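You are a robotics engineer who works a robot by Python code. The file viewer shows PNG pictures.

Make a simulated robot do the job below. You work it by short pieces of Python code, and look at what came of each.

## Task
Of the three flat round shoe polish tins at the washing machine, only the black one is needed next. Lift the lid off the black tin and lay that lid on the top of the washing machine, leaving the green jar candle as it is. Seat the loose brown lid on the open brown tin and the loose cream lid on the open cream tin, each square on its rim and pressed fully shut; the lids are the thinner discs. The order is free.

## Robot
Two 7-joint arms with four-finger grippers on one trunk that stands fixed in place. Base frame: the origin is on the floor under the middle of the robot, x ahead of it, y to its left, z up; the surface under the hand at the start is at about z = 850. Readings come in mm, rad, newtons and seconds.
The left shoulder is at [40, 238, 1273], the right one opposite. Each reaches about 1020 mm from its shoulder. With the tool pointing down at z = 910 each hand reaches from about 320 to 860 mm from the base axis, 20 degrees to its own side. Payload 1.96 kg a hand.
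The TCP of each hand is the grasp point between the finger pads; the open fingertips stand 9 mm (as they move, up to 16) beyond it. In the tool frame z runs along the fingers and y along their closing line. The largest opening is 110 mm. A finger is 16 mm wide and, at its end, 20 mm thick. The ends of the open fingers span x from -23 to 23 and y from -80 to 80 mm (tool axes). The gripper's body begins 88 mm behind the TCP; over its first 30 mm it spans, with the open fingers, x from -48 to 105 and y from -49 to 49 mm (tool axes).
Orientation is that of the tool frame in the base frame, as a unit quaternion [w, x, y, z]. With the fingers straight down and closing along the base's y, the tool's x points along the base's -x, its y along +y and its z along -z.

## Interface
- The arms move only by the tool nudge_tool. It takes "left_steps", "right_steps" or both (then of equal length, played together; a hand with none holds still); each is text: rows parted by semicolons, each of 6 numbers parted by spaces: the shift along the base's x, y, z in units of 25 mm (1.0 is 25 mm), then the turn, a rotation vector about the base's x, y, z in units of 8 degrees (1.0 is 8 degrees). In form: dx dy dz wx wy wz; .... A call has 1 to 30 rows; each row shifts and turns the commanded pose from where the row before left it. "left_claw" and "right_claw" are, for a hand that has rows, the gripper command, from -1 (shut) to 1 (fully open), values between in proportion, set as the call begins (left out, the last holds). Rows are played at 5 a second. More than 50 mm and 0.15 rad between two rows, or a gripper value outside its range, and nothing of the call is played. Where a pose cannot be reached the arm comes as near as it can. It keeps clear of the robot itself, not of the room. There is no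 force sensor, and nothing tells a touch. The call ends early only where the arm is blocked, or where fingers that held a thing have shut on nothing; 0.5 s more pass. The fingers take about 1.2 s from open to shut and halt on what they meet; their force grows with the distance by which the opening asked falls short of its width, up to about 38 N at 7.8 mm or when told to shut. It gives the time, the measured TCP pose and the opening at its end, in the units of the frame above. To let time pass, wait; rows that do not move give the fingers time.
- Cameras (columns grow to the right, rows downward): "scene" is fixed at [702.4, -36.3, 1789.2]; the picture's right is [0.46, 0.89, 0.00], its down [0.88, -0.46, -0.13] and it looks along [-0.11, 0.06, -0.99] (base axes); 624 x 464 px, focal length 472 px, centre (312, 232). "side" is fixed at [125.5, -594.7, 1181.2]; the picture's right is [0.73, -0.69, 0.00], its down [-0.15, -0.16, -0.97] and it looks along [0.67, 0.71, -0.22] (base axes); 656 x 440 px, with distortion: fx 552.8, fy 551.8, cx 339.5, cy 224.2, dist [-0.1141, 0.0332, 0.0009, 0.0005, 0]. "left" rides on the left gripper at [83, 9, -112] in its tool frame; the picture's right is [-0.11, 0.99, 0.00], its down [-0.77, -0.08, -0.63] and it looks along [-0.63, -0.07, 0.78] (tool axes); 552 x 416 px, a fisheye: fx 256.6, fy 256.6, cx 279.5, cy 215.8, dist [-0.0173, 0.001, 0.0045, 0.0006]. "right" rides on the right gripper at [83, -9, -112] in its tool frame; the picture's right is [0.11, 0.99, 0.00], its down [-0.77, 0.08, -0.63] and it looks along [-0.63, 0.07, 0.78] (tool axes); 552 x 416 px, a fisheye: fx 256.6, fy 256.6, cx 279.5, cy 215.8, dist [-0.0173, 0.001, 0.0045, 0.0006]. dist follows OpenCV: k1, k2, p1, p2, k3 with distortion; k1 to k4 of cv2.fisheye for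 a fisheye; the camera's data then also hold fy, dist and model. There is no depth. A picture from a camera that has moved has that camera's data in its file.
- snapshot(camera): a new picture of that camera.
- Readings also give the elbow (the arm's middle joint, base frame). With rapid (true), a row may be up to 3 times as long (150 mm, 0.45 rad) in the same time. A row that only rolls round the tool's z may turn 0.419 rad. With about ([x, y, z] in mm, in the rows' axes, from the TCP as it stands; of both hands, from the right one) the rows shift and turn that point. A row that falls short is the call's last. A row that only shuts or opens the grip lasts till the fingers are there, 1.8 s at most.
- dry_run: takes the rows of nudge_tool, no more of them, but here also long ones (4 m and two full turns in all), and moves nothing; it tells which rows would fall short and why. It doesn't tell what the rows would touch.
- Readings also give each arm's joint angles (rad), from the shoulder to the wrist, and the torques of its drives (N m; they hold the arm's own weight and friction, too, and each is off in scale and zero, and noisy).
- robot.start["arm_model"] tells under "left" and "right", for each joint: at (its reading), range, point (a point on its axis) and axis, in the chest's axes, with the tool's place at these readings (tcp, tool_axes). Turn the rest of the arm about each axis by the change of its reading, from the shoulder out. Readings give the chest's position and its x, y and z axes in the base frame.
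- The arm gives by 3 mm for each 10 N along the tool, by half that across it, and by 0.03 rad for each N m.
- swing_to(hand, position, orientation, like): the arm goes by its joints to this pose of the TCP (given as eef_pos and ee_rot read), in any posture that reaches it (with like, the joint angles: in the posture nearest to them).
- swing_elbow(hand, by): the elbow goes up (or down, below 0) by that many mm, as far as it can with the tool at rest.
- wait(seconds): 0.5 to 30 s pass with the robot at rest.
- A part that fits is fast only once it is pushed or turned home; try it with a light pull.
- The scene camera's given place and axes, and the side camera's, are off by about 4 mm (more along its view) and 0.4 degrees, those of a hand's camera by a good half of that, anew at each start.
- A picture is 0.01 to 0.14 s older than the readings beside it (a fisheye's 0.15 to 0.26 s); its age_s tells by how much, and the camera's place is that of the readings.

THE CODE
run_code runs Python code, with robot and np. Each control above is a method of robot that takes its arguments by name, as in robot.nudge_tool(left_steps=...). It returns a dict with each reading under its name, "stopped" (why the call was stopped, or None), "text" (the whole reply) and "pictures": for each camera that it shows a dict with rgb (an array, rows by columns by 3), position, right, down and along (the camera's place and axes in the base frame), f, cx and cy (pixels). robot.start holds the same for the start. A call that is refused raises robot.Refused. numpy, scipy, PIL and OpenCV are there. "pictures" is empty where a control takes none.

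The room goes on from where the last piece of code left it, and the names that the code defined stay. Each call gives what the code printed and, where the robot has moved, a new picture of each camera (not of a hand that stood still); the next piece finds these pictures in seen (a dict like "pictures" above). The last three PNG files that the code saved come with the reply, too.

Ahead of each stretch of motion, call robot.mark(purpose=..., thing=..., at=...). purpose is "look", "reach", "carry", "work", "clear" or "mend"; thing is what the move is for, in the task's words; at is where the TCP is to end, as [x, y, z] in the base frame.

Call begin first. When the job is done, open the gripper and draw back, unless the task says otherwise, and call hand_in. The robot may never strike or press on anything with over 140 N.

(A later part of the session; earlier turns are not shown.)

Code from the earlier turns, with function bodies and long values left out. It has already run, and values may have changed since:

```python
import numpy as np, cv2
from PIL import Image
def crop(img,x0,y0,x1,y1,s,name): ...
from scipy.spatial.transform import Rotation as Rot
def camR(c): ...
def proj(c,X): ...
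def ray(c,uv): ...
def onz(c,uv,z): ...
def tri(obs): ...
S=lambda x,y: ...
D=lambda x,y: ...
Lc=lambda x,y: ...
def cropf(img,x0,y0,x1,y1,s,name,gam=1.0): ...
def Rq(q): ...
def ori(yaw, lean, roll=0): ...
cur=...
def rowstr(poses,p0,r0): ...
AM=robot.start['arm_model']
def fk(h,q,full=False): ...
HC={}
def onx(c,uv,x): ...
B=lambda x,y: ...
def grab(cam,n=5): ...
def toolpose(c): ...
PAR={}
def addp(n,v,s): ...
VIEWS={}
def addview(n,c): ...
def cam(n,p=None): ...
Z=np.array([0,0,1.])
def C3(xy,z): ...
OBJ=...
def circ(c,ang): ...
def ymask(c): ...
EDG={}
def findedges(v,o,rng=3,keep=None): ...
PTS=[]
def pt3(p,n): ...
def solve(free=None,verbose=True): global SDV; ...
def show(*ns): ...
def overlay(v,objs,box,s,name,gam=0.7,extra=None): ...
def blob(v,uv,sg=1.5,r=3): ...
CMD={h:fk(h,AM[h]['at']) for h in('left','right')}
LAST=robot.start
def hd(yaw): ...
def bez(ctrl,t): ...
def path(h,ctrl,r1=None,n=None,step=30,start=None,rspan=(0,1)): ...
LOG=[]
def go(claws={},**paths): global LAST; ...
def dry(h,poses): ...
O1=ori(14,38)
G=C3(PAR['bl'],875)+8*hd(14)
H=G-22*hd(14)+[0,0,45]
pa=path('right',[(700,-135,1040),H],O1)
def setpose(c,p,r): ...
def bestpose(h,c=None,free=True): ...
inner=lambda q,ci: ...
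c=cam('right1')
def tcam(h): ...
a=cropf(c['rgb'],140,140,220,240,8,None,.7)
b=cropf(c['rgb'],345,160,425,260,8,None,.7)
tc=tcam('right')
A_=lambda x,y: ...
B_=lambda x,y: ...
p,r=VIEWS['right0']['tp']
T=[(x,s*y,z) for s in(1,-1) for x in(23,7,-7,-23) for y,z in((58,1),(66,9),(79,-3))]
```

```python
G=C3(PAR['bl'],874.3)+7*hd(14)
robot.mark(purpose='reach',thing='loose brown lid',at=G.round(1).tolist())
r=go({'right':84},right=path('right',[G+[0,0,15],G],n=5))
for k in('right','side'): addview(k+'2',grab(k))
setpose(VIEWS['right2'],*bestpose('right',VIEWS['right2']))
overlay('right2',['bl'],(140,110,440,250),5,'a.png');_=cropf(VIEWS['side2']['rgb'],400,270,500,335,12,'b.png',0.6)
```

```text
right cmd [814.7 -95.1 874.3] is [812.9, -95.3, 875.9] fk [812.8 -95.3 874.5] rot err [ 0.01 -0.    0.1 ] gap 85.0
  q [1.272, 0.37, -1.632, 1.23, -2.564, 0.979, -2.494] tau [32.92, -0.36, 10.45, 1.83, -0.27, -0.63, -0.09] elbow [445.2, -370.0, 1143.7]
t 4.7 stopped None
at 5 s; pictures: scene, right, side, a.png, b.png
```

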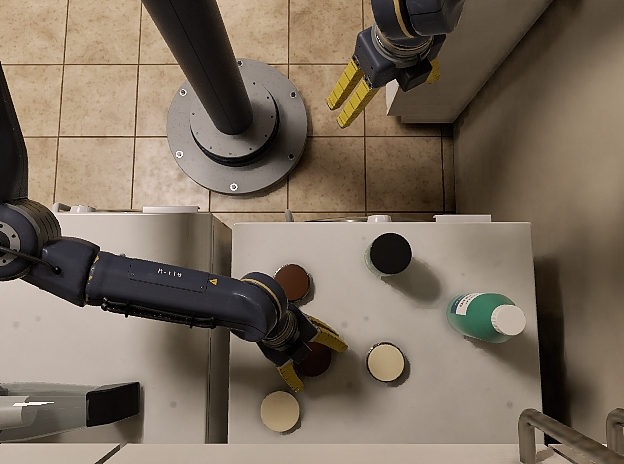

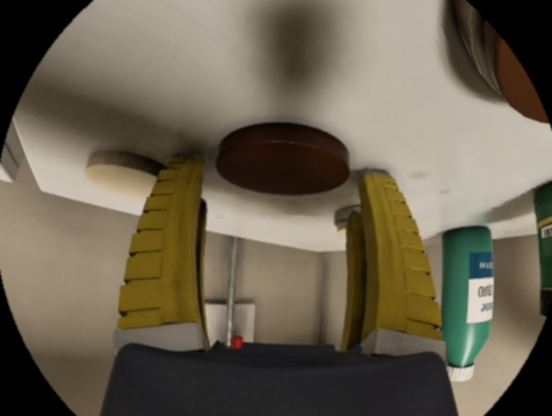

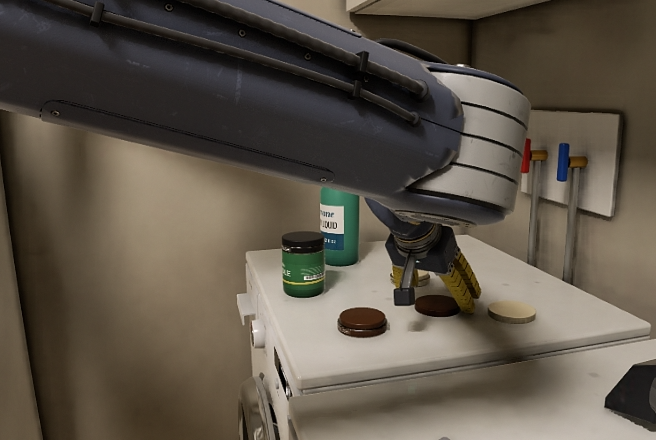

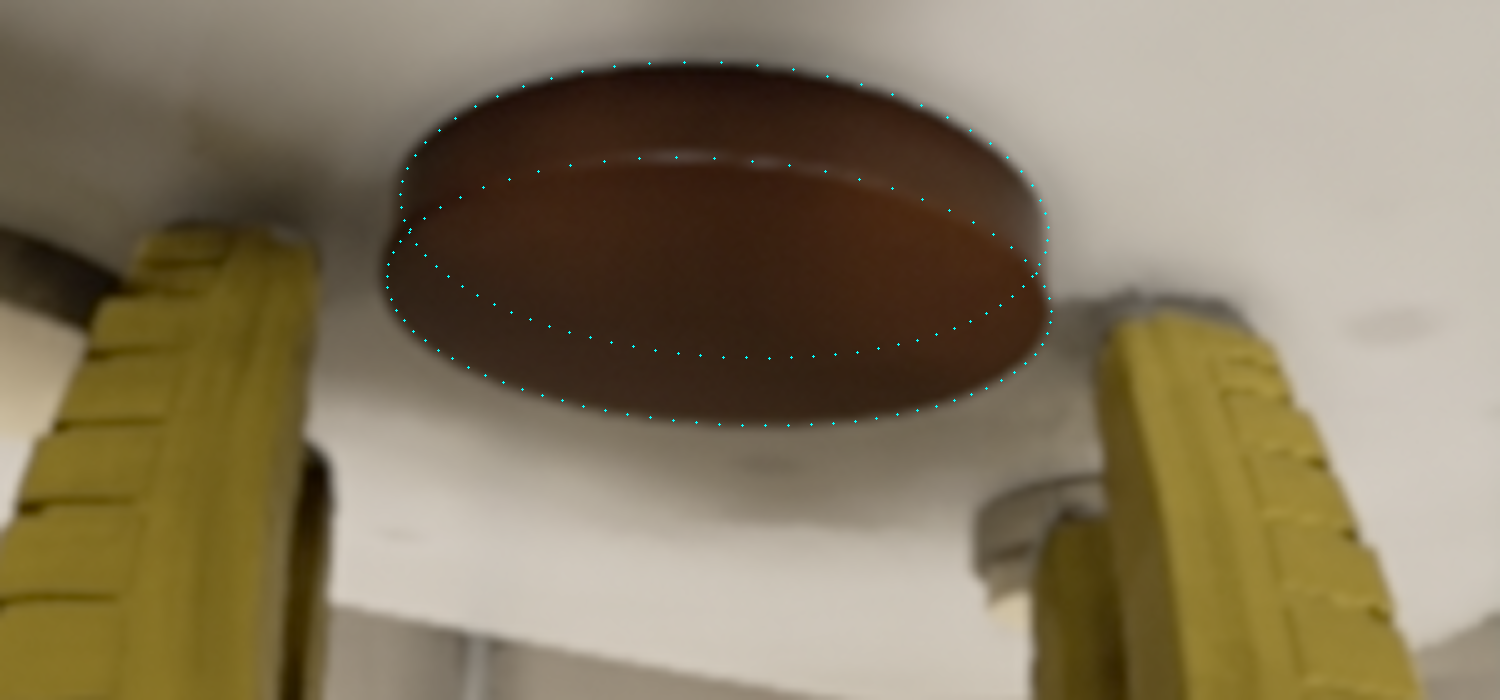

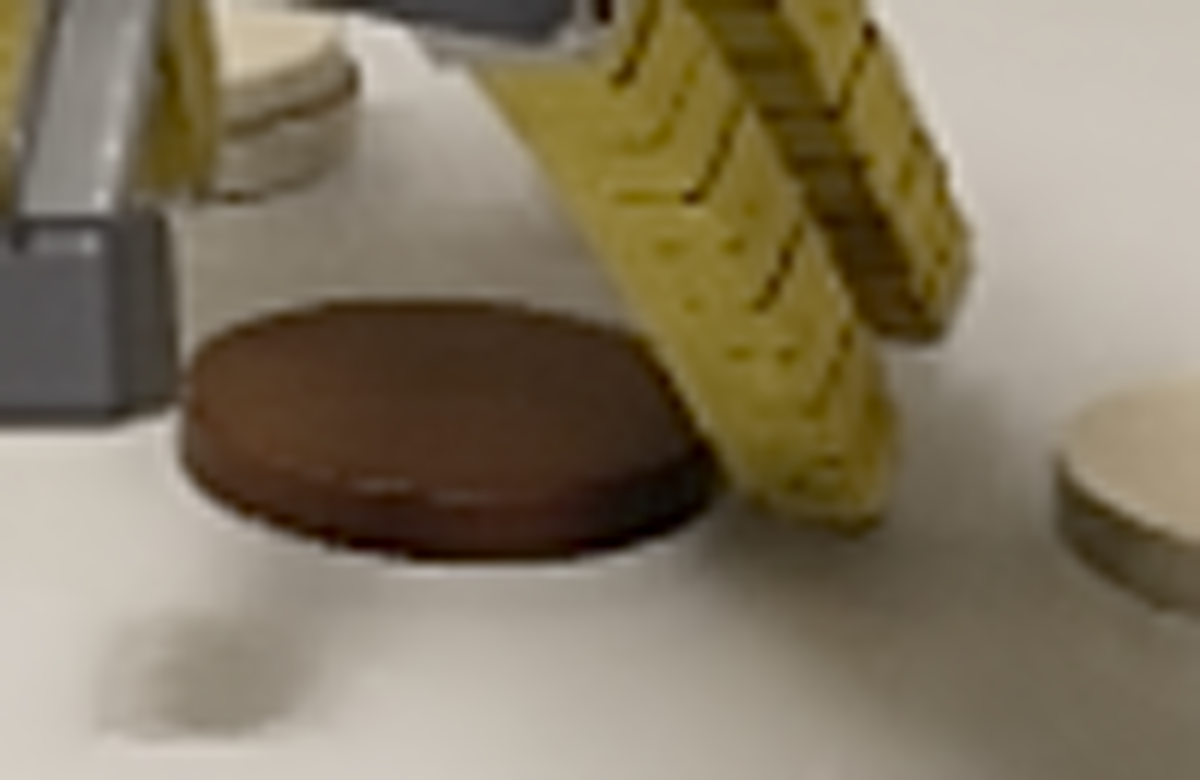

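```python
for o in('bl','cl'): findedges('right2',o,2)
solve(verbose=False);show('c_right','z0','bl','bt','Rl','Hl','v_right2')
r=go({'right':63},right=[CMD['right']])
addview('right3',grab('right'));setpose(VIEWS['right3'],*bestpose('right',VIEWS['right3']))
_=overlay('right3',['bl'],(140,110,440,250),5,'a.png')
```

```text
c_right [-0.287  0.87  -2.521  0.002 -0.002  0.001] +- [1.34 1.28 1.54 0.   0.   0.  ]
z0 [849.79] +- [1.51]
bl [807.51 -97.02] +- [1.58 1.47]
bt [665.85 -67.07] +- [1.41 1.42]
Rl [36.32] +- [0.16]
Hl [9.85] +- [0.18]
v_right2 [ 0.238 -0.062  0.318  0.001  0.     0.001] +- [0.45 0.46 0.45 0.   0.   0.  ]
right cmd [814.7 -95.1 874.3] is [813.4, -96.7, 877.3] fk [813.4 -95.7 876.7] rot err [0.15 0.02 0.03] gap 70.4
  q [1.274, 0.372, -1.63, 1.232, -2.562, 0.979, -2.494] tau [30.76, 0.0, 9.86, 2.08, -0.11, -0.49, -0.08] elbow [445.5, -365.2, 1146.4]
t 5.6 stopped None
at 6 s; pictures: scene, right, side, a.png
```

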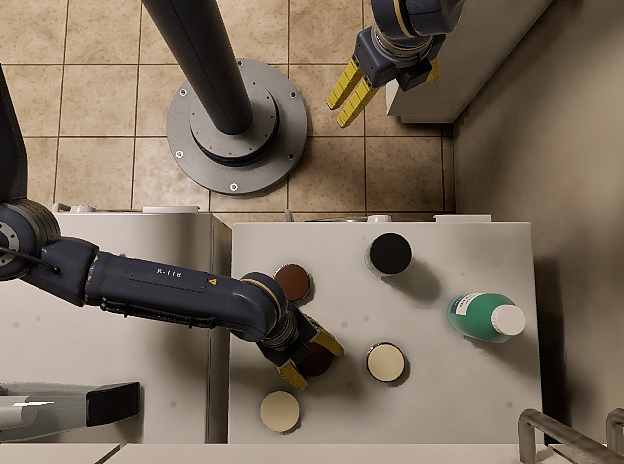

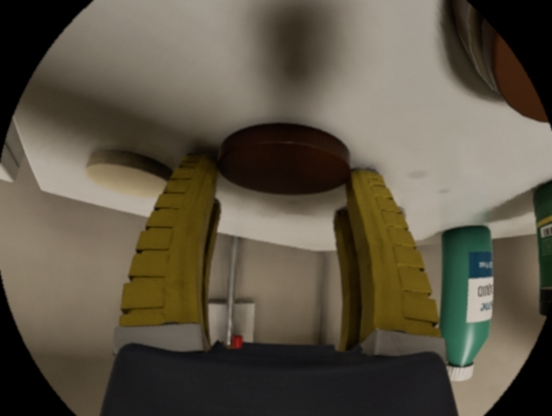

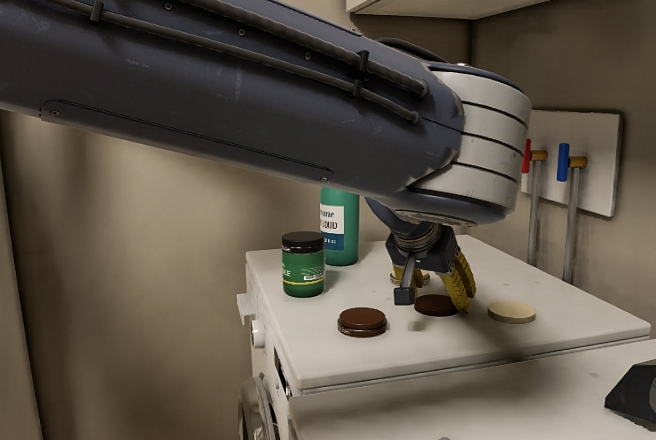

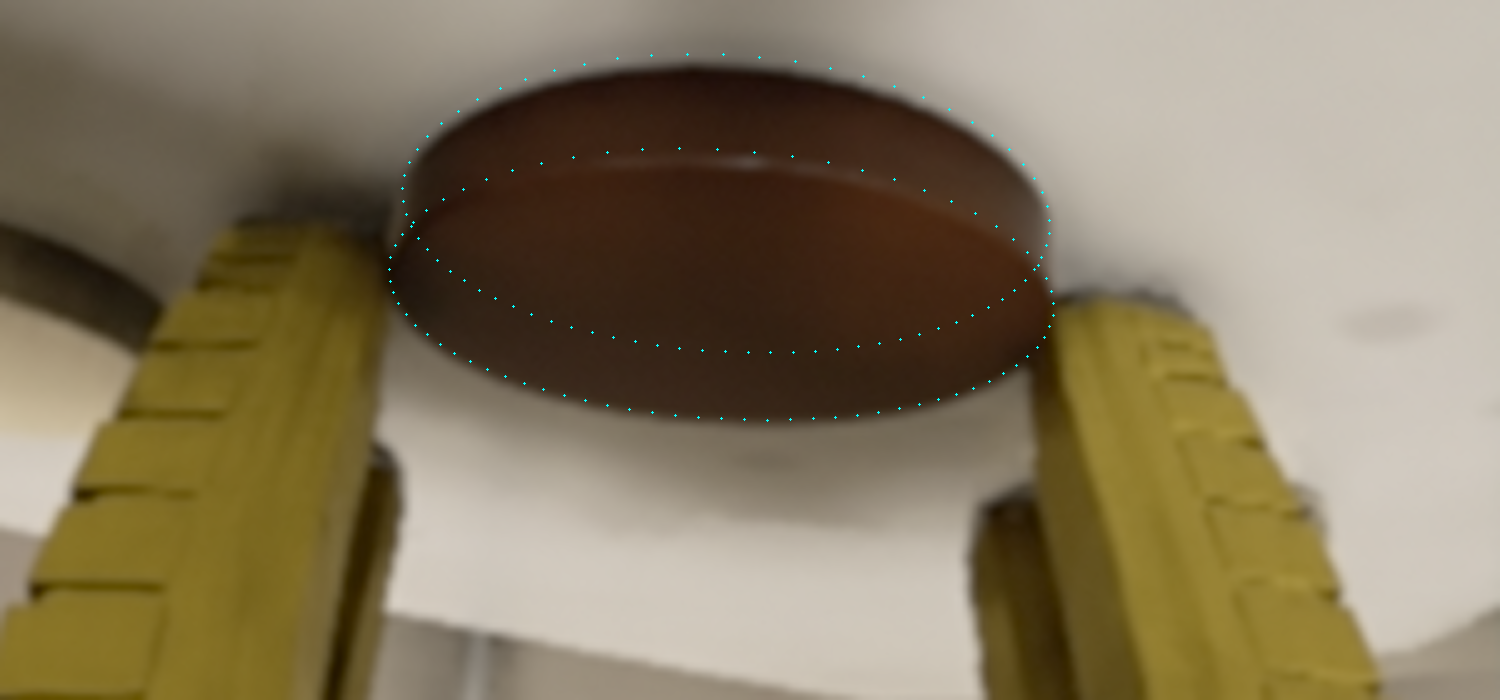

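```python
T=C3(PAR['bt'],885)+7*hd(14)
robot.mark(purpose='carry',thing='loose brown lid',at=T.round(1).tolist())
r=go(right=path('right',[G+[0,0,32],G+[-25,5,42]],n=5))
addview('right4',grab('right'));setpose(VIEWS['right4'],*bestpose('right',VIEWS['right4']))
def heldobj(name,v,C0,Rn='Rl'):
    # a lid with free place and tilt, seen in one view
    addp(name,np.r_[C0,0,0],[20,20,20,.3,.3])
    def f(p):
        x=p[name];n=np.array([x[3],x[4],1]);n/=np.linalg.norm(n)
        return [(x[:3],p[Rn][0],n),(x[:3]+n*p['Hl'][0],p[Rn][0],n)]
    OBJ[name]=f
def fitheld(name,v,C0,Rn='Rl',keep=None,rngs=(6,3,2)):
    heldobj(name,v,C0,Rn)
    for rg in rngs:
        findedges(v,name,rg,keep);solve([name],False)
    show(name);print('tilt deg',np.degrees(PAR[name][3:]).round(2))
fitheld('h4','right4',CMD['right'][0]-7*hd(14)-[0,0,25.5])
_=overlay('right4',['h4'],(140,110,440,250),5,'a.png')
```

```text
right cmd [789.7 -90.1 916.3] is [804.5, -92.5, 905.3] fk [804.7 -93.2 904.6] rot err [ 0.07 -0.21 -0.01] gap 76.9
  q [1.316, 0.398, -1.641, 1.316, -2.58, 1.035, -2.468] tau [32.96, 0.26, 10.97, 2.07, -0.42, -0.44, -0.04] elbow [450.9, -381.1, 1168.4]
t 6.7 stopped stopped in row 3 (right hand): the held thing left the tool; the commanded pose is now the measured one
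t: 6.7
left_eef_pos: [495.6, 183.2, 1144.3]
left_ee_rot: [0.001, -0.003, 1.0, -0.001]
left_finger_gap: 110.1
left_joint angles: [1.826, 0.728, -1.623, 2.058, -1.972, 1.932, -2.438]
left_joint torques: [27.07, -1.62, 12.37, -1.55, 0.16, -0.05, 0.06]
left_elbow: [381.1, 507.8, 1361.3]
right_eef_pos: [804.5, -92.5, 905.3]
right_ee_rot: [0.325, -0.115, 0.938, 0.04]
right_finger_gap: 76.9
right_joint angles: [1.316, 0.398, -1.641, 1.316, -2.58, 1.035, -2.468]
right_joint torques: [32.96, 0.26, 10.97, 2.07, -0.42, -0.44, -0.04]
right_elbow: [450.9, -381.1, 1168.4]
right joints allow a turn about the tool's z of: [5.76, -1.396]
chest position: [0.6, -0.7, 1273.5]
chest axes: [[1.0, 0.0, 0.0001], [0.0, 1.0, 0.0], [-0.0001, 0.0, 1.0]]
stopped in row 3 (right hand): the held thing left the tool; the commanded pose is now the measured one
h4 [781.32 -92.68 891.17  -0.01  -0.05] +- [1.17 0.63 0.84 0.02 0.01]
tilt deg [-0.56 -2.92]
at 7 s; pictures: scene, right, side, a.png
```

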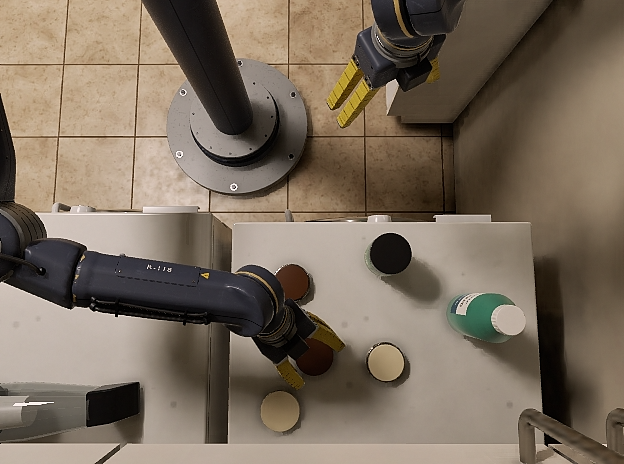

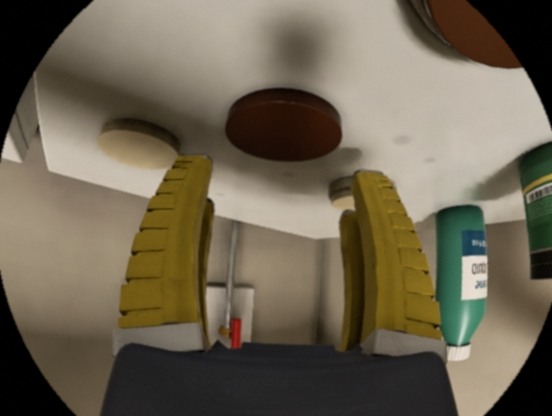

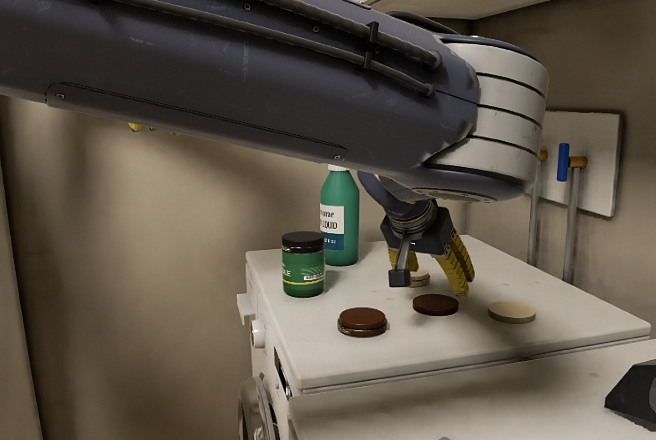

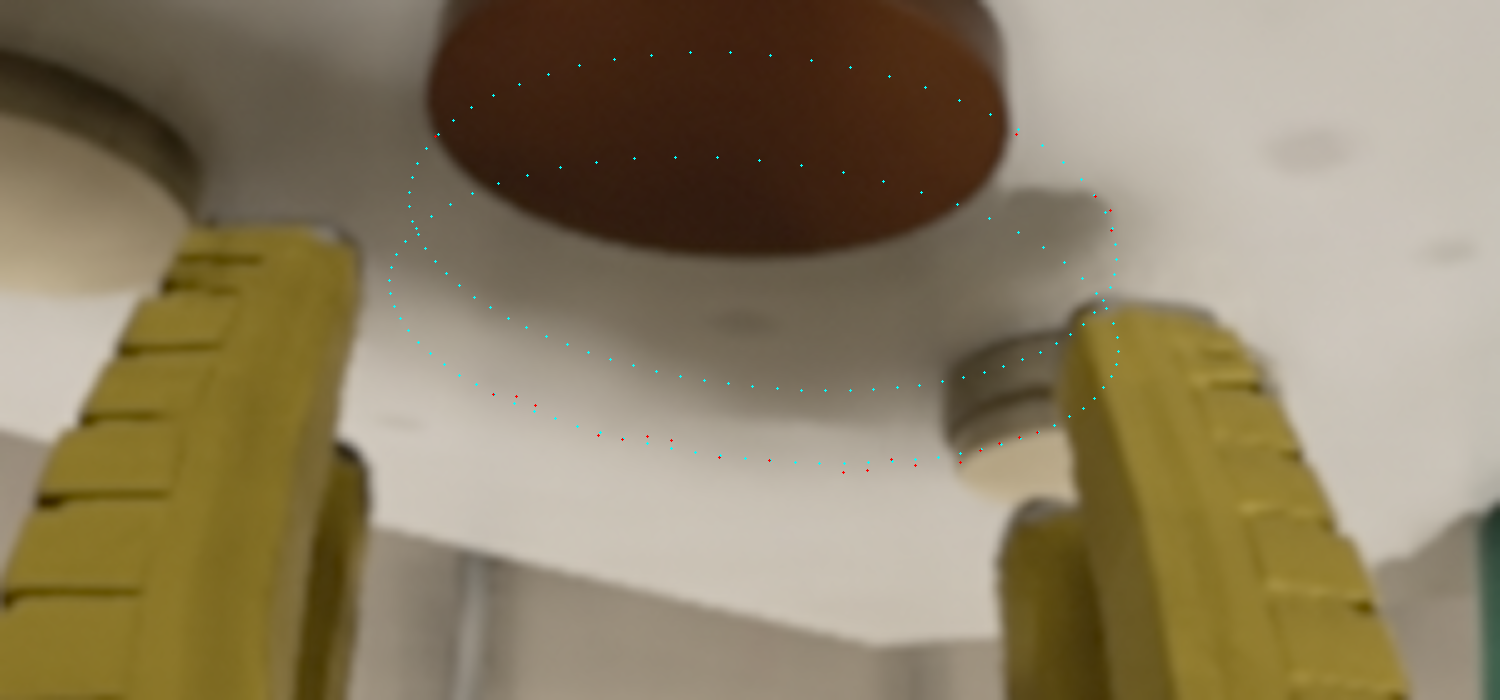

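```python
CMD['right']=(np.array(LAST['right_eef_pos']),Rq(LAST['right_ee_rot']))
setpose(VIEWS['right4'],*bestpose('right',None))
EDG.pop(('right4','h4'));PAR.pop('h4')
def flat(name,xy,Rn='Rl'):
    addp(name,xy,50);OBJ[name]=lambda p:[(C3(p[name],p['z0']),p[Rn][0],Z),(C3(p[name],p['z0']+p['Hl']),p[Rn][0],Z)]
def spots(v,ids=(0,1,2),sg=2.5):
    for i in ids:
        q=proj(cam(v),pt3(PAR,'d%d'%i))[0];u,w=blob(v,q,sg,4);print(v,i,(u-q).round(1),round(w,1),end='; ')
        if w>2.5 and abs(u-q).max()<3.9:PTS.append((v,'d%d'%i,u,0.5))
    print()
flat('bl2',PAR['bl']+[5,3]);flat('bl3',PAR['bl'])
for v in('right2','right3','right4'): spots(v)
for rg in(8,4,2):
    findedges('right4','bl2',rg);findedges('right4','cl',min(rg,3));findedges('right3','cl',min(rg,3));findedges('right3','bl3',min(rg,3))
    for v in('right2','right3','right4'): findedges(v,'bt',3,lambda q,ci:inner(q,ci) and ci==2)
    solve(['bl2','bl3','v_right2','v_right3','v_right4'],False)
solve()
show('bl','bl3','bl2','z0','c_right','bt')
def tcpof(v):
    c=cam(v);t=tcam(c['cam']);Rt=camR(c).T@camR(t);return c['position']-Rt@t['position'],Rot.from_matrix(Rt)
for v in('right1','right2','right3','right4'): print(v,tcpof(v)[0])
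ims=[np.hstack([cropf(VIEWS[v]['rgb'],160,140,240,230,7,None,.5),cropf(VIEWS[v]['rgb'],325,150,405,240,7,None,.5)]) for v in('right3','right4')]
Image.fromarray(np.vstack(ims)).save('a.png')
Image.fromarray(np.vstack([cropf(VIEWS[v]['rgb'],100,140,460,360,3,None,.5) for v in('right3','right4')])).save('b.png')
```

```text
right2 0 [ 1.1 -0.5] 7.8; right2 1 [-0.1 -0.3] 8.0; right2 2 [3. 4.] 6.7; 
right3 0 [-0.5  0.4] 7.9; right3 1 [-0.9  0.5] 8.0; right3 2 [0.9 4. ] 5.2; 
right4 0 [1.2 0.9] 8.2; right4 1 [0.8 1.1] 8.1; right4 2 [-1.   1.1] 4.2; 
scene0 bl 74 -0.11 0.12 | scene0 cl 74 0.09 0.25 | scene0 k 67 -0.13 0.19 | side0 bl 74 -0.04 0.08 | side0 cl 60 -0.13 0.16 | side0 bt 76 0.01 0.10 | side0 ct 75 -0.11 0.16 | side0 k 69 0.04 0.19 | left0 ct 71 0.16 0.16 | left0 k 64 0.01 0.11 | right0 bl 74 0.28 0.28 | right0 cl 44 -0.08 0.17 | right0 bt 76 0.20 0.25 | right1 bl 74 0.06 0.11 | right1 cl 58 -0.03 0.15 | right1 ct 50 -0.14 0.25 | right1 bt 16 0.05 0.12 | right1 k 34 0.50 0.85 | right2 bl 74 -0.01 0.08 | right2 cl 48 -0.09 0.20 | right4 bl2 76 0.04 0.12 | right4 cl 62 -0.01 0.11 | right3 cl 53 0.03 0.24 | right3 bl3 64 -0.00 0.10 | right2 bt 6 -0.01 0.16 | right3 bt 7 0.02 0.12 | right4 bt 10 -0.09 0.16 | left0 d1 [0.8 0. ] | 
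bl [807.21 -97.16] +- [1.51 1.46]
bl3 [807.69 -96.18] +- [1.52 1.47]
bl2 [807.68 -92.87] +- [1.51 1.47]
z0 [850.16] +- [1.46]
c_right [-0.154  0.769 -2.76   0.002 -0.002  0.002] +- [1.33 1.27 1.48 0.   0.   0.  ]
bt [665.64 -67.22] +- [1.36 1.4 ]
right1 [ 794.755 -100.585  919.88 ]
right2 [814.067 -95.014 874.91 ]
right3 [813.498 -95.287 875.589]
right4 [804.833 -92.688 904.316]
at 7 s; pictures: a.png, b.png
```

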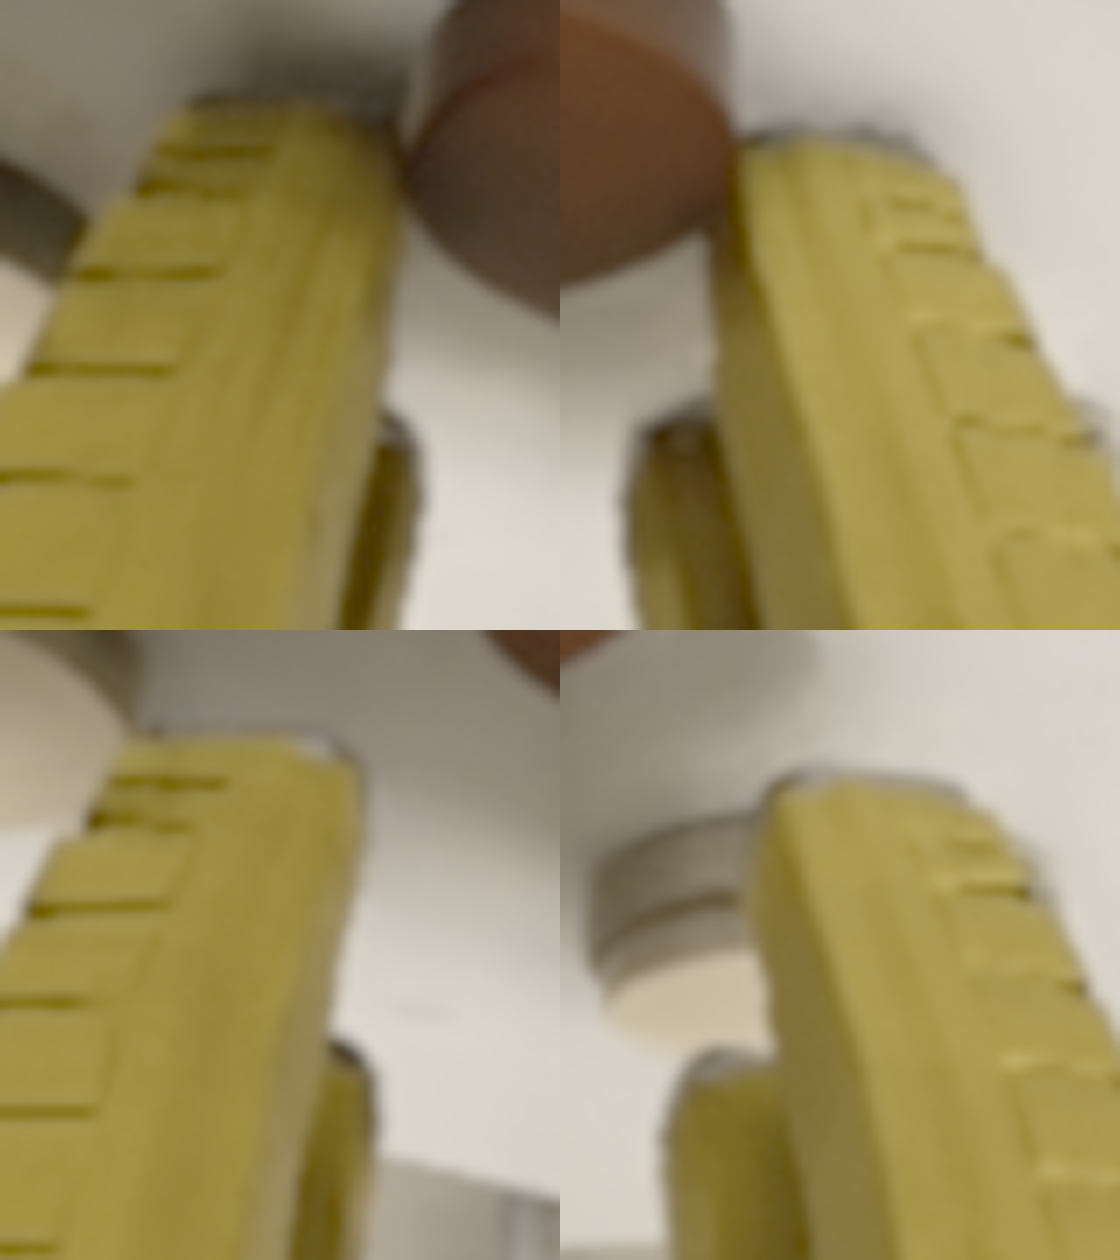

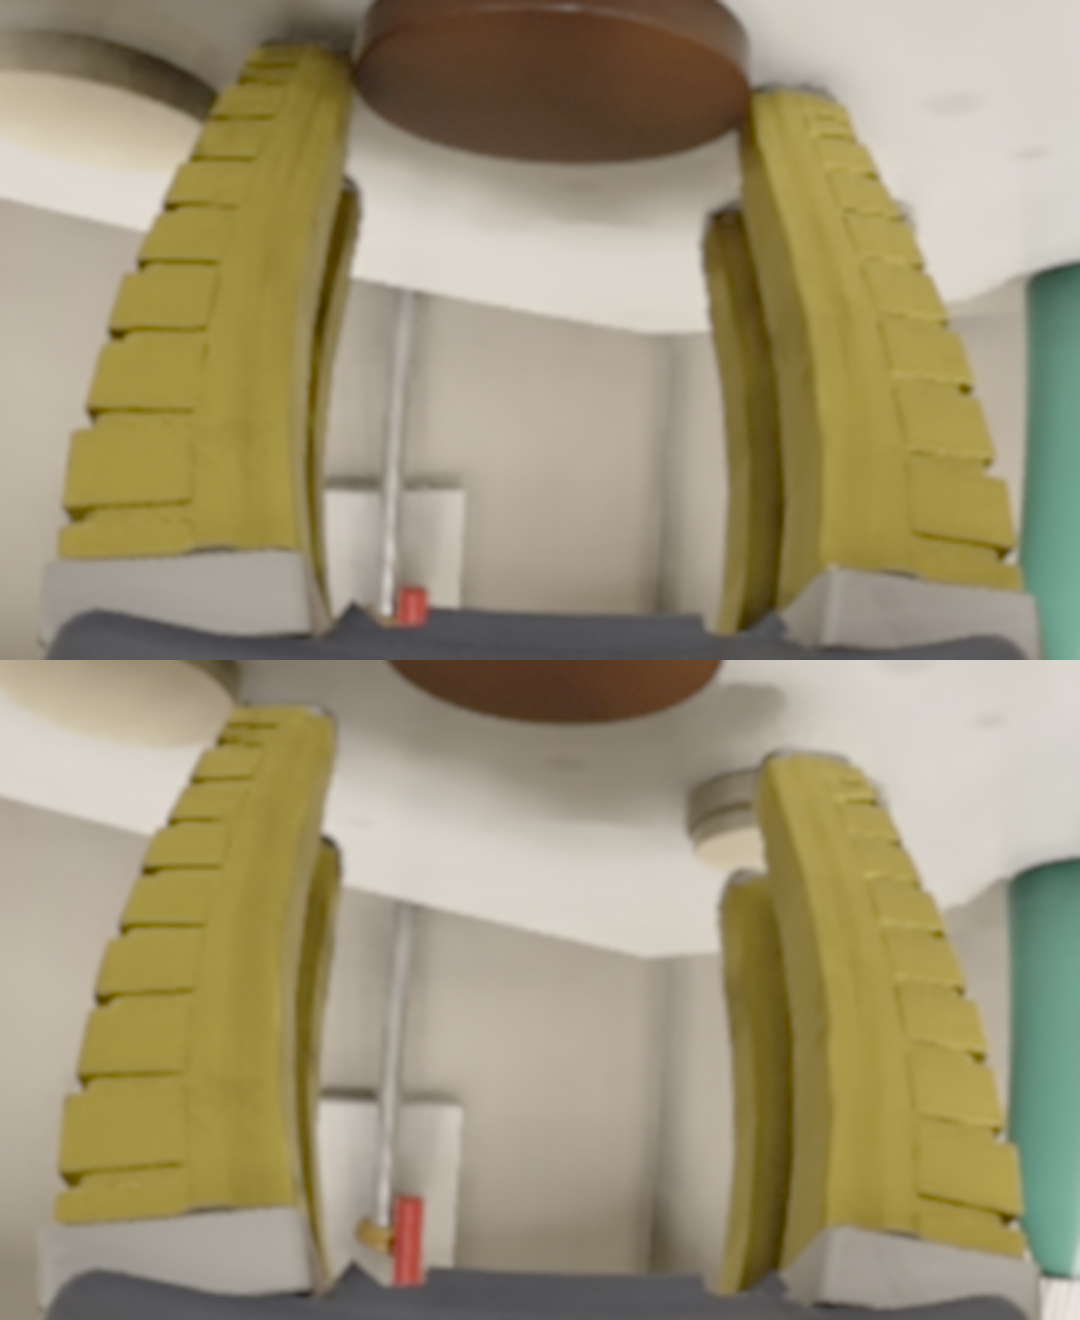

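```python
s=robot.snapshot(camera='right');print(s['text'])
print(LOG[-2][0]['text'])
tc=tcam('right')
F=lambda x,y:(100+x/3,140+(y%660)/3)
print(onx(tc,[F(345,65),F(325,150),F(303,250),F(290,350),F(288,440),F(298,550)],22))
print(onx(tc,[F(753,97),F(765,160),F(797,255),F(812,360),F(824,440),F(828,565)],22))
print(onx(tc,[F(770,760),F(790,820),F(812,900),F(828,1000),F(832,1100),F(836,1225)],22))
p,r=tcpof('right3');print('lid centre in tool',r.inv().apply(C3(PAR['bl3'],PAR['z0'])-p),r.inv().apply(C3(PAR['bl3'],PAR['z0']+PAR['Hl'])-p))
```

```text
taken
t: 5.6
left_eef_pos: [495.5, 183.1, 1144.4]
left_ee_rot: [0.001, -0.002, 1.0, -0.001]
left_finger_gap: 110.1
left_joint angles: [1.826, 0.728, -1.623, 2.058, -1.972, 1.932, -2.438]
left_joint torques: [26.74, -1.13, 12.39, -1.68, 0.09, -0.07, 0.0]
left_elbow: [381.1, 507.8, 1361.3]
right_eef_pos: [813.4, -96.7, 877.3]
right_ee_rot: [0.323, -0.115, 0.938, 0.041]
right_finger_gap: 70.4
right_joint angles: [1.274, 0.372, -1.63, 1.232, -2.562, 0.979, -2.494]
right_joint torques: [30.76, 0.0, 9.86, 2.08, -0.11, -0.49, -0.08]
right_elbow: [445.5, -365.2, 1146.4]
right joints allow a turn about the tool's z of: [5.76, -1.222]
chest position: [0.6, -0.7, 1273.5]
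chest axes: [[1.0, 0.0, 0.0001], [0.0, 1.0, 0.0], [-0.0001, 0.0, 1.0]]
[[ 22.    -36.585   2.987]
 [ 22.    -33.871 -23.661]
 [ 22.    -31.774 -45.592]
 [ 22.    -29.539 -61.771]
 [ 22.    -27.196 -73.359]
 [ 22.    -23.965 -85.117]]
[[ 22.     36.542   5.466]
 [ 22.     33.474 -15.692]
 [ 22.     32.561 -38.848]
 [ 22.     29.502 -58.027]
 [ 22.     27.985 -69.696]
 [ 22.     24.843 -84.8  ]]
[[ 22.     39.841   5.177]
 [ 22.     38.115 -14.822]
 [ 22.     35.909 -35.266]
 [ 22.     32.617 -54.646]
 [ 22.     28.968 -69.707]
 [ 22.     25.704 -84.864]]
lid centre in tool [20.234  0.497 16.475] [14.193  0.516  8.715]
at 7 s; pictures: none, as the robot has not moved
```

```python
CMD['right']=(tcpof('right4')[0],Rot.concatenate([O1,tcpof('right4')[1]]).mean())
G=C3(PAR['bl2'],872)+10.5*hd(14)
robot.mark(purpose='mend',thing='loose brown lid',at=G.round(1).tolist())
r=go({'right':82},right=path('right',[G+[0,0,18],G],O1,n=6))
def look(h,name,free=True,n=5):
    addview(name,grab(h,n));setpose(VIEWS[name],*bestpose(h,VIEWS[name],free))
look('right','right5');spots('right5',(0,1))
for rg in(4,2):
    findedges('right5','bl2',rg);findedges('right5','cl',rg);solve(['v_right5'],False)
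print(tcpof('right5')[0])
_=overlay('right5',['bl2'],(140,110,440,250),5,'a.png')
```

```text
right cmd [817.9 -90.3 872. ] is [817.5, -90.9, 872.6] fk [817.1 -90.5 872.2] rot err [ 0.06 -0.1  -0.01] gap 81.8
  q [1.272, 0.354, -1.639, 1.206, -2.562, 0.963, -2.487] tau [34.26, -0.76, 10.69, 2.05, -0.29, -0.63, -0.08] elbow [449.0, -363.0, 1143.7]
t 8.5 stopped None
right5 0 [-0.9 -2.7] 7.6; right5 1 [-0.8 -2.2] 7.8; 
[817.639 -90.028 873.715]
at 9 s; pictures: scene, right, side, a.png
```

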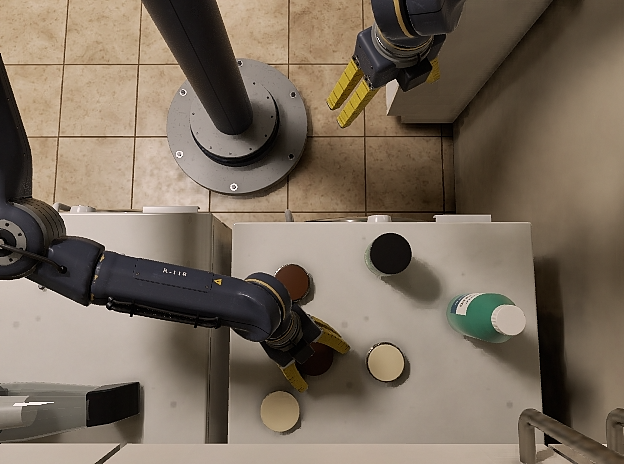

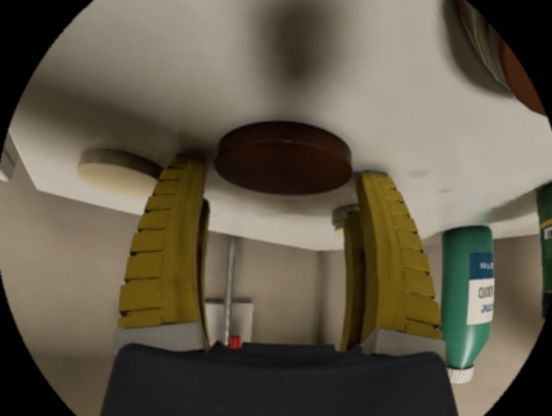

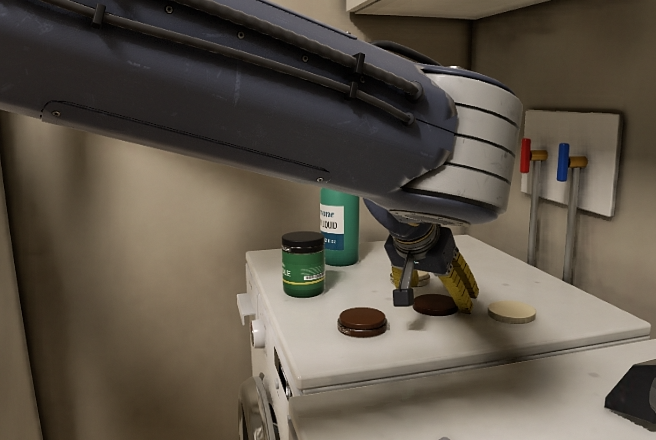

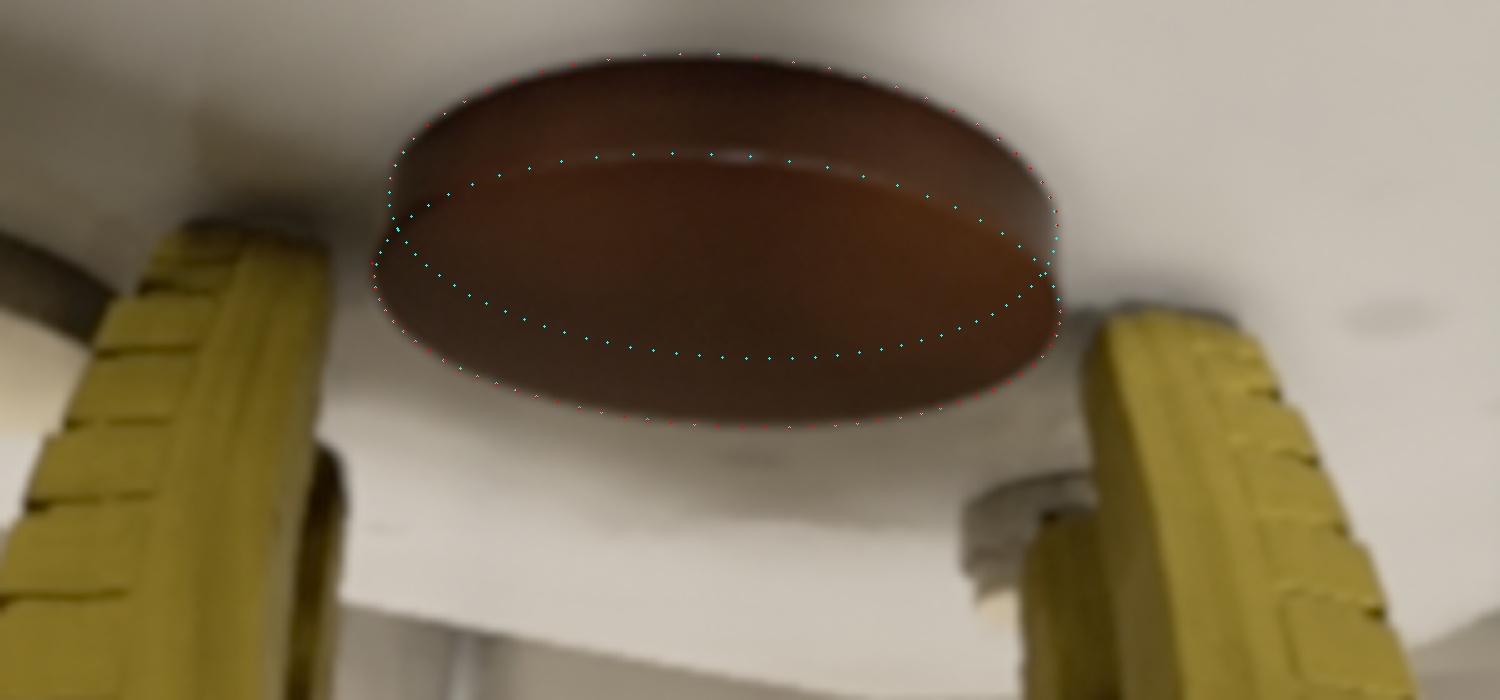

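```python
CMD['right']=(CMD['right'][0]+[-.3,.2,1.0],O1)
G=CMD['right'][0]+[0,0,-2.5]
r=go(right=[(G,O1)])
look('right','right6');spots('right6',(0,1))
for rg in(4,2):
    findedges('right6','bl2',rg);findedges('right6','cl',rg);solve(['v_right6'],False)
p,r_=tcpof('right6');print(p,r_.inv().apply(C3(PAR['bl2'],PAR['z0']+PAR['Hl'])-p))
_=overlay('right6',['bl2'],(140,110,440,250),5,'a.png')
```

```text
right cmd [817.6 -90.1 870.5] is [817.8, -91.0, 872.3] fk [817.7 -91.1 871.7] rot err [ 0.07 -0.21 -0.01] gap 82.5
  q [1.271, 0.354, -1.639, 1.204, -2.564, 0.96, -2.487] tau [30.9, -0.55, 9.23, 2.1, -0.1, -0.33, -0.04] elbow [449.0, -363.0, 1143.7]
t 9.0 stopped None
right6 0 [ 0.5 -1.7] 7.6; right6 1 [-0.6 -1.3] 7.8; 
[817.795 -90.182 872.119] [15.725 -0.154  3.049]
at 9 s; pictures: scene, side, a.png
```

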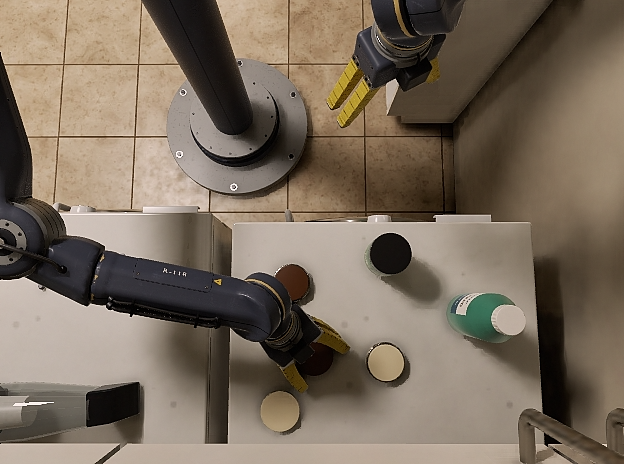

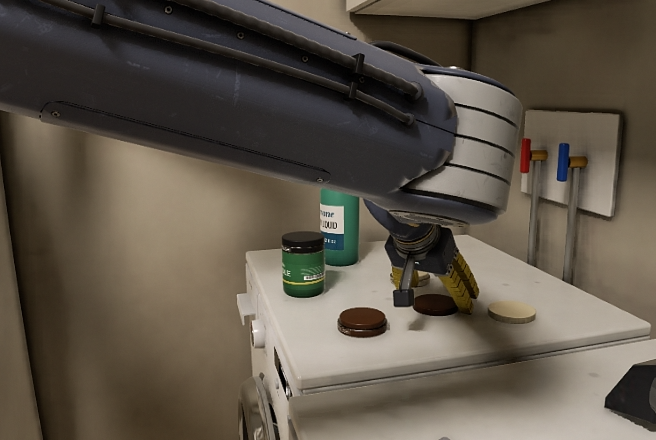

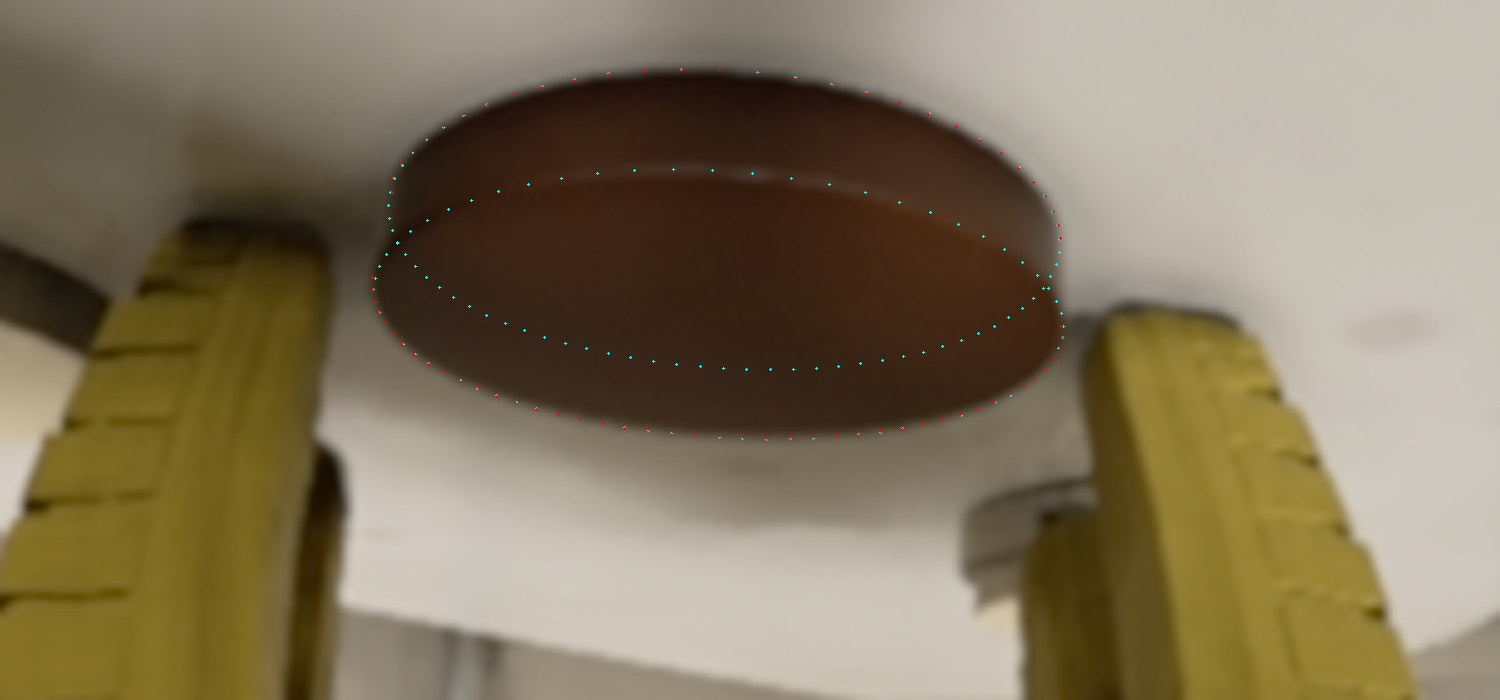

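```python
G=CMD['right'][0]+[0,0,1.0]
r=go({'right':0},right=[(G,O1),(G,O1),(G,O1)])
look('right','right7');spots('right7',(0,1))
for rg in(4,2):
    findedges('right7','cl',rg);solve(['v_right7'],False)
fitheld('h7','right7',C3(PAR['bl2'],PAR['z0']))
p,r_=tcpof('right7');print(p,r_.inv().apply(PAR['h7'][:3]-p))
_=overlay('right7',['h7'],(140,110,440,250),5,'a.png')
```

```text
right cmd [817.6 -90.1 871.5] is [818.2, -91.3, 874.0] fk [817.4 -90.7 873.3] rot err [ 0.32 -0.44  0.06] gap 71.2
  q [1.272, 0.356, -1.637, 1.208, -2.562, 0.96, -2.485] tau [28.86, -0.9, 8.1, 2.11, 0.12, 0.04, -0.08] elbow [445.7, -360.7, 1145.9]
t 10.6 stopped None
right7 0 [-0.2 -1.4] 7.7; right7 1 [-0.8 -1. ] 7.6; 
h7 [808.36 -92.12 850.38   0.     0.  ] +- [0.49 0.21 0.26 0.   0.  ]
tilt deg [0.23 0.11]
[818.025 -89.958 873.55 ] [22.126  0.211 12.055]
at 11 s; pictures: scene, right, side, a.png
```

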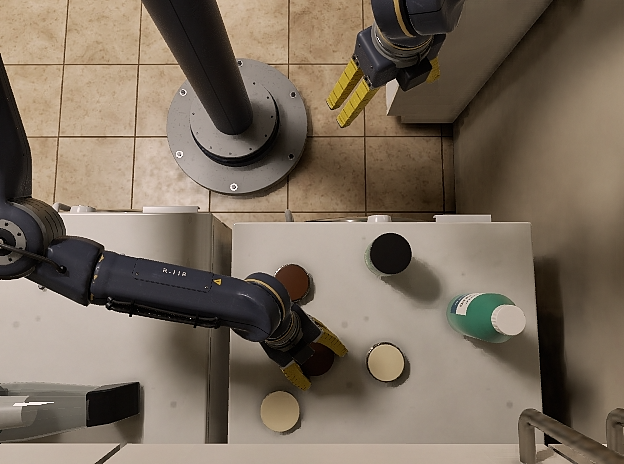

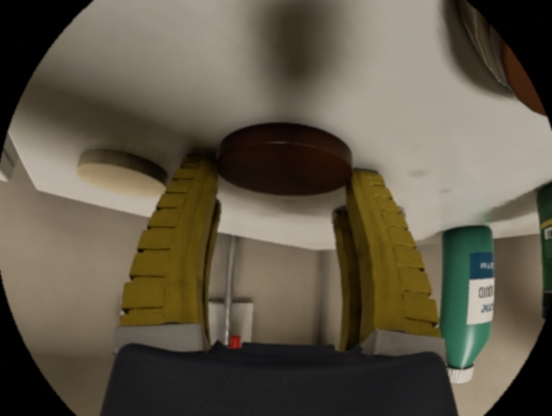

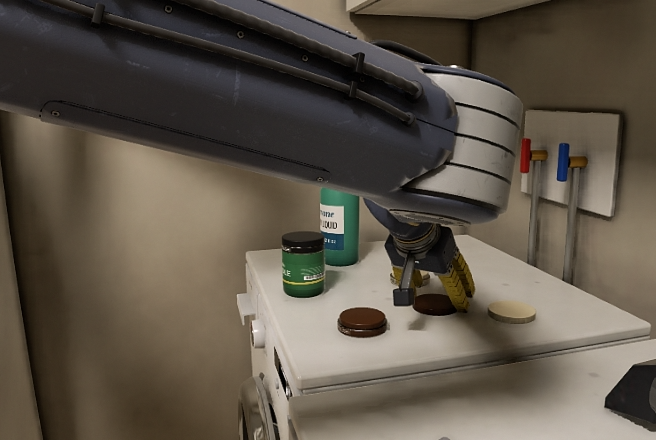

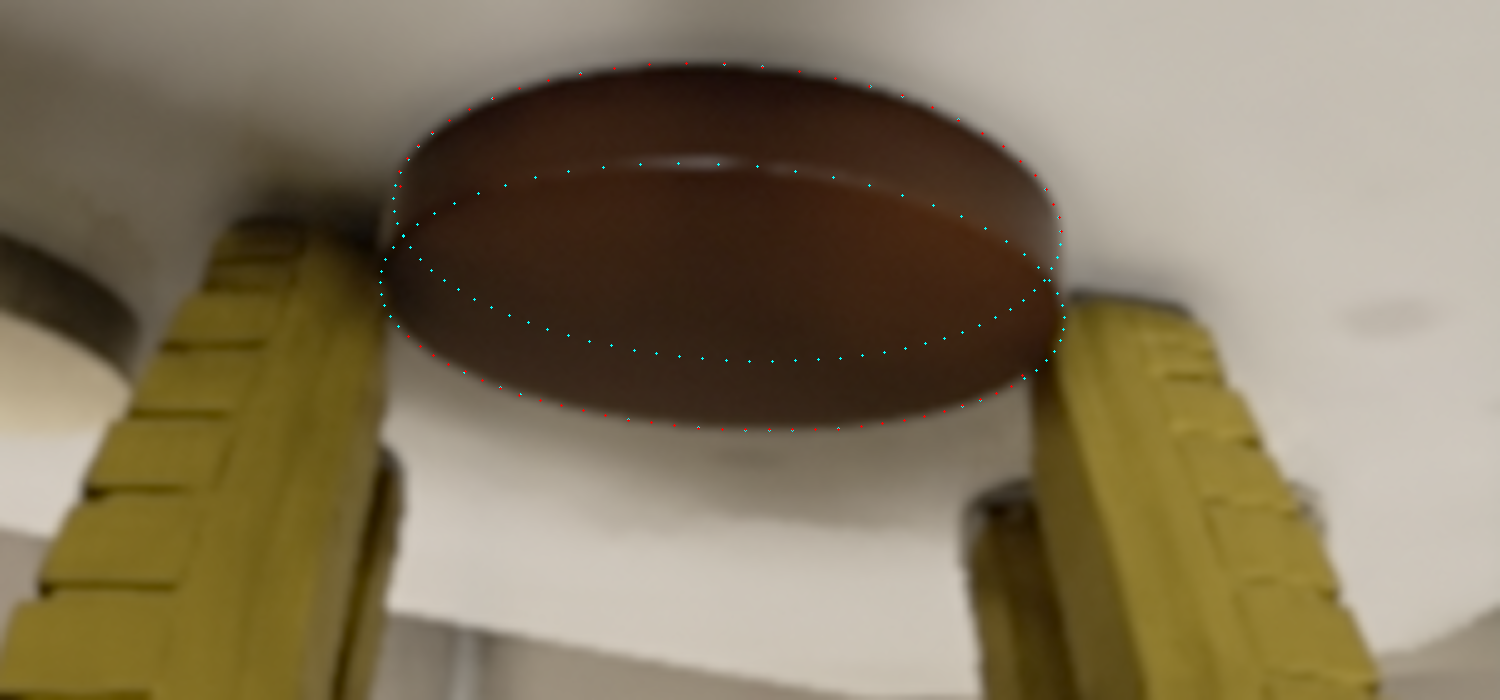

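```python
T=C3(PAR['bt'],884)+10*hd(14)
robot.mark(purpose='carry',thing='loose brown lid',at=T.round(1).tolist())
r=go(right=path('right',[G+[0,0,14]],n=5))
look('right','right8');spots('right8',(0,1))
for rg in(4,2):
    findedges('right8','cl',rg);solve(['v_right8'],False)
p,r_=tcpof('right8')
fitheld('h8','right8',p+r_.apply([22.1,.2,12]))
print(p,r_.inv().apply(PAR['h8'][:3]-p))
_=overlay('right8',['h8'],(140,110,440,250),5,'a.png')
```

```text
right cmd [817.6 -90.1 885.5] is [818.1, -91.5, 886.2] fk [817.8 -90.7 885.6] rot err [ 0.07 -0.21 -0.01] gap 71.2
  q [1.293, 0.361, -1.642, 1.225, -2.553, 0.981, -2.489] tau [33.54, -0.32, 10.7, 1.85, -0.34, -0.64, -0.06] elbow [450.2, -362.1, 1156.0]
t 11.9 stopped None
right8 0 [-0.1  1.4] 8.1; right8 1 [-0.6  1.4] 8.3; 
h8 [808.6  -92.04 860.91   0.01   0.01] +- [0.5  0.21 0.27 0.   0.  ]
tilt deg [0.29 0.31]
[817.855 -90.006 884.619] [22.085  0.259 12.808]
at 12 s; pictures: scene, right, side, a.png
```

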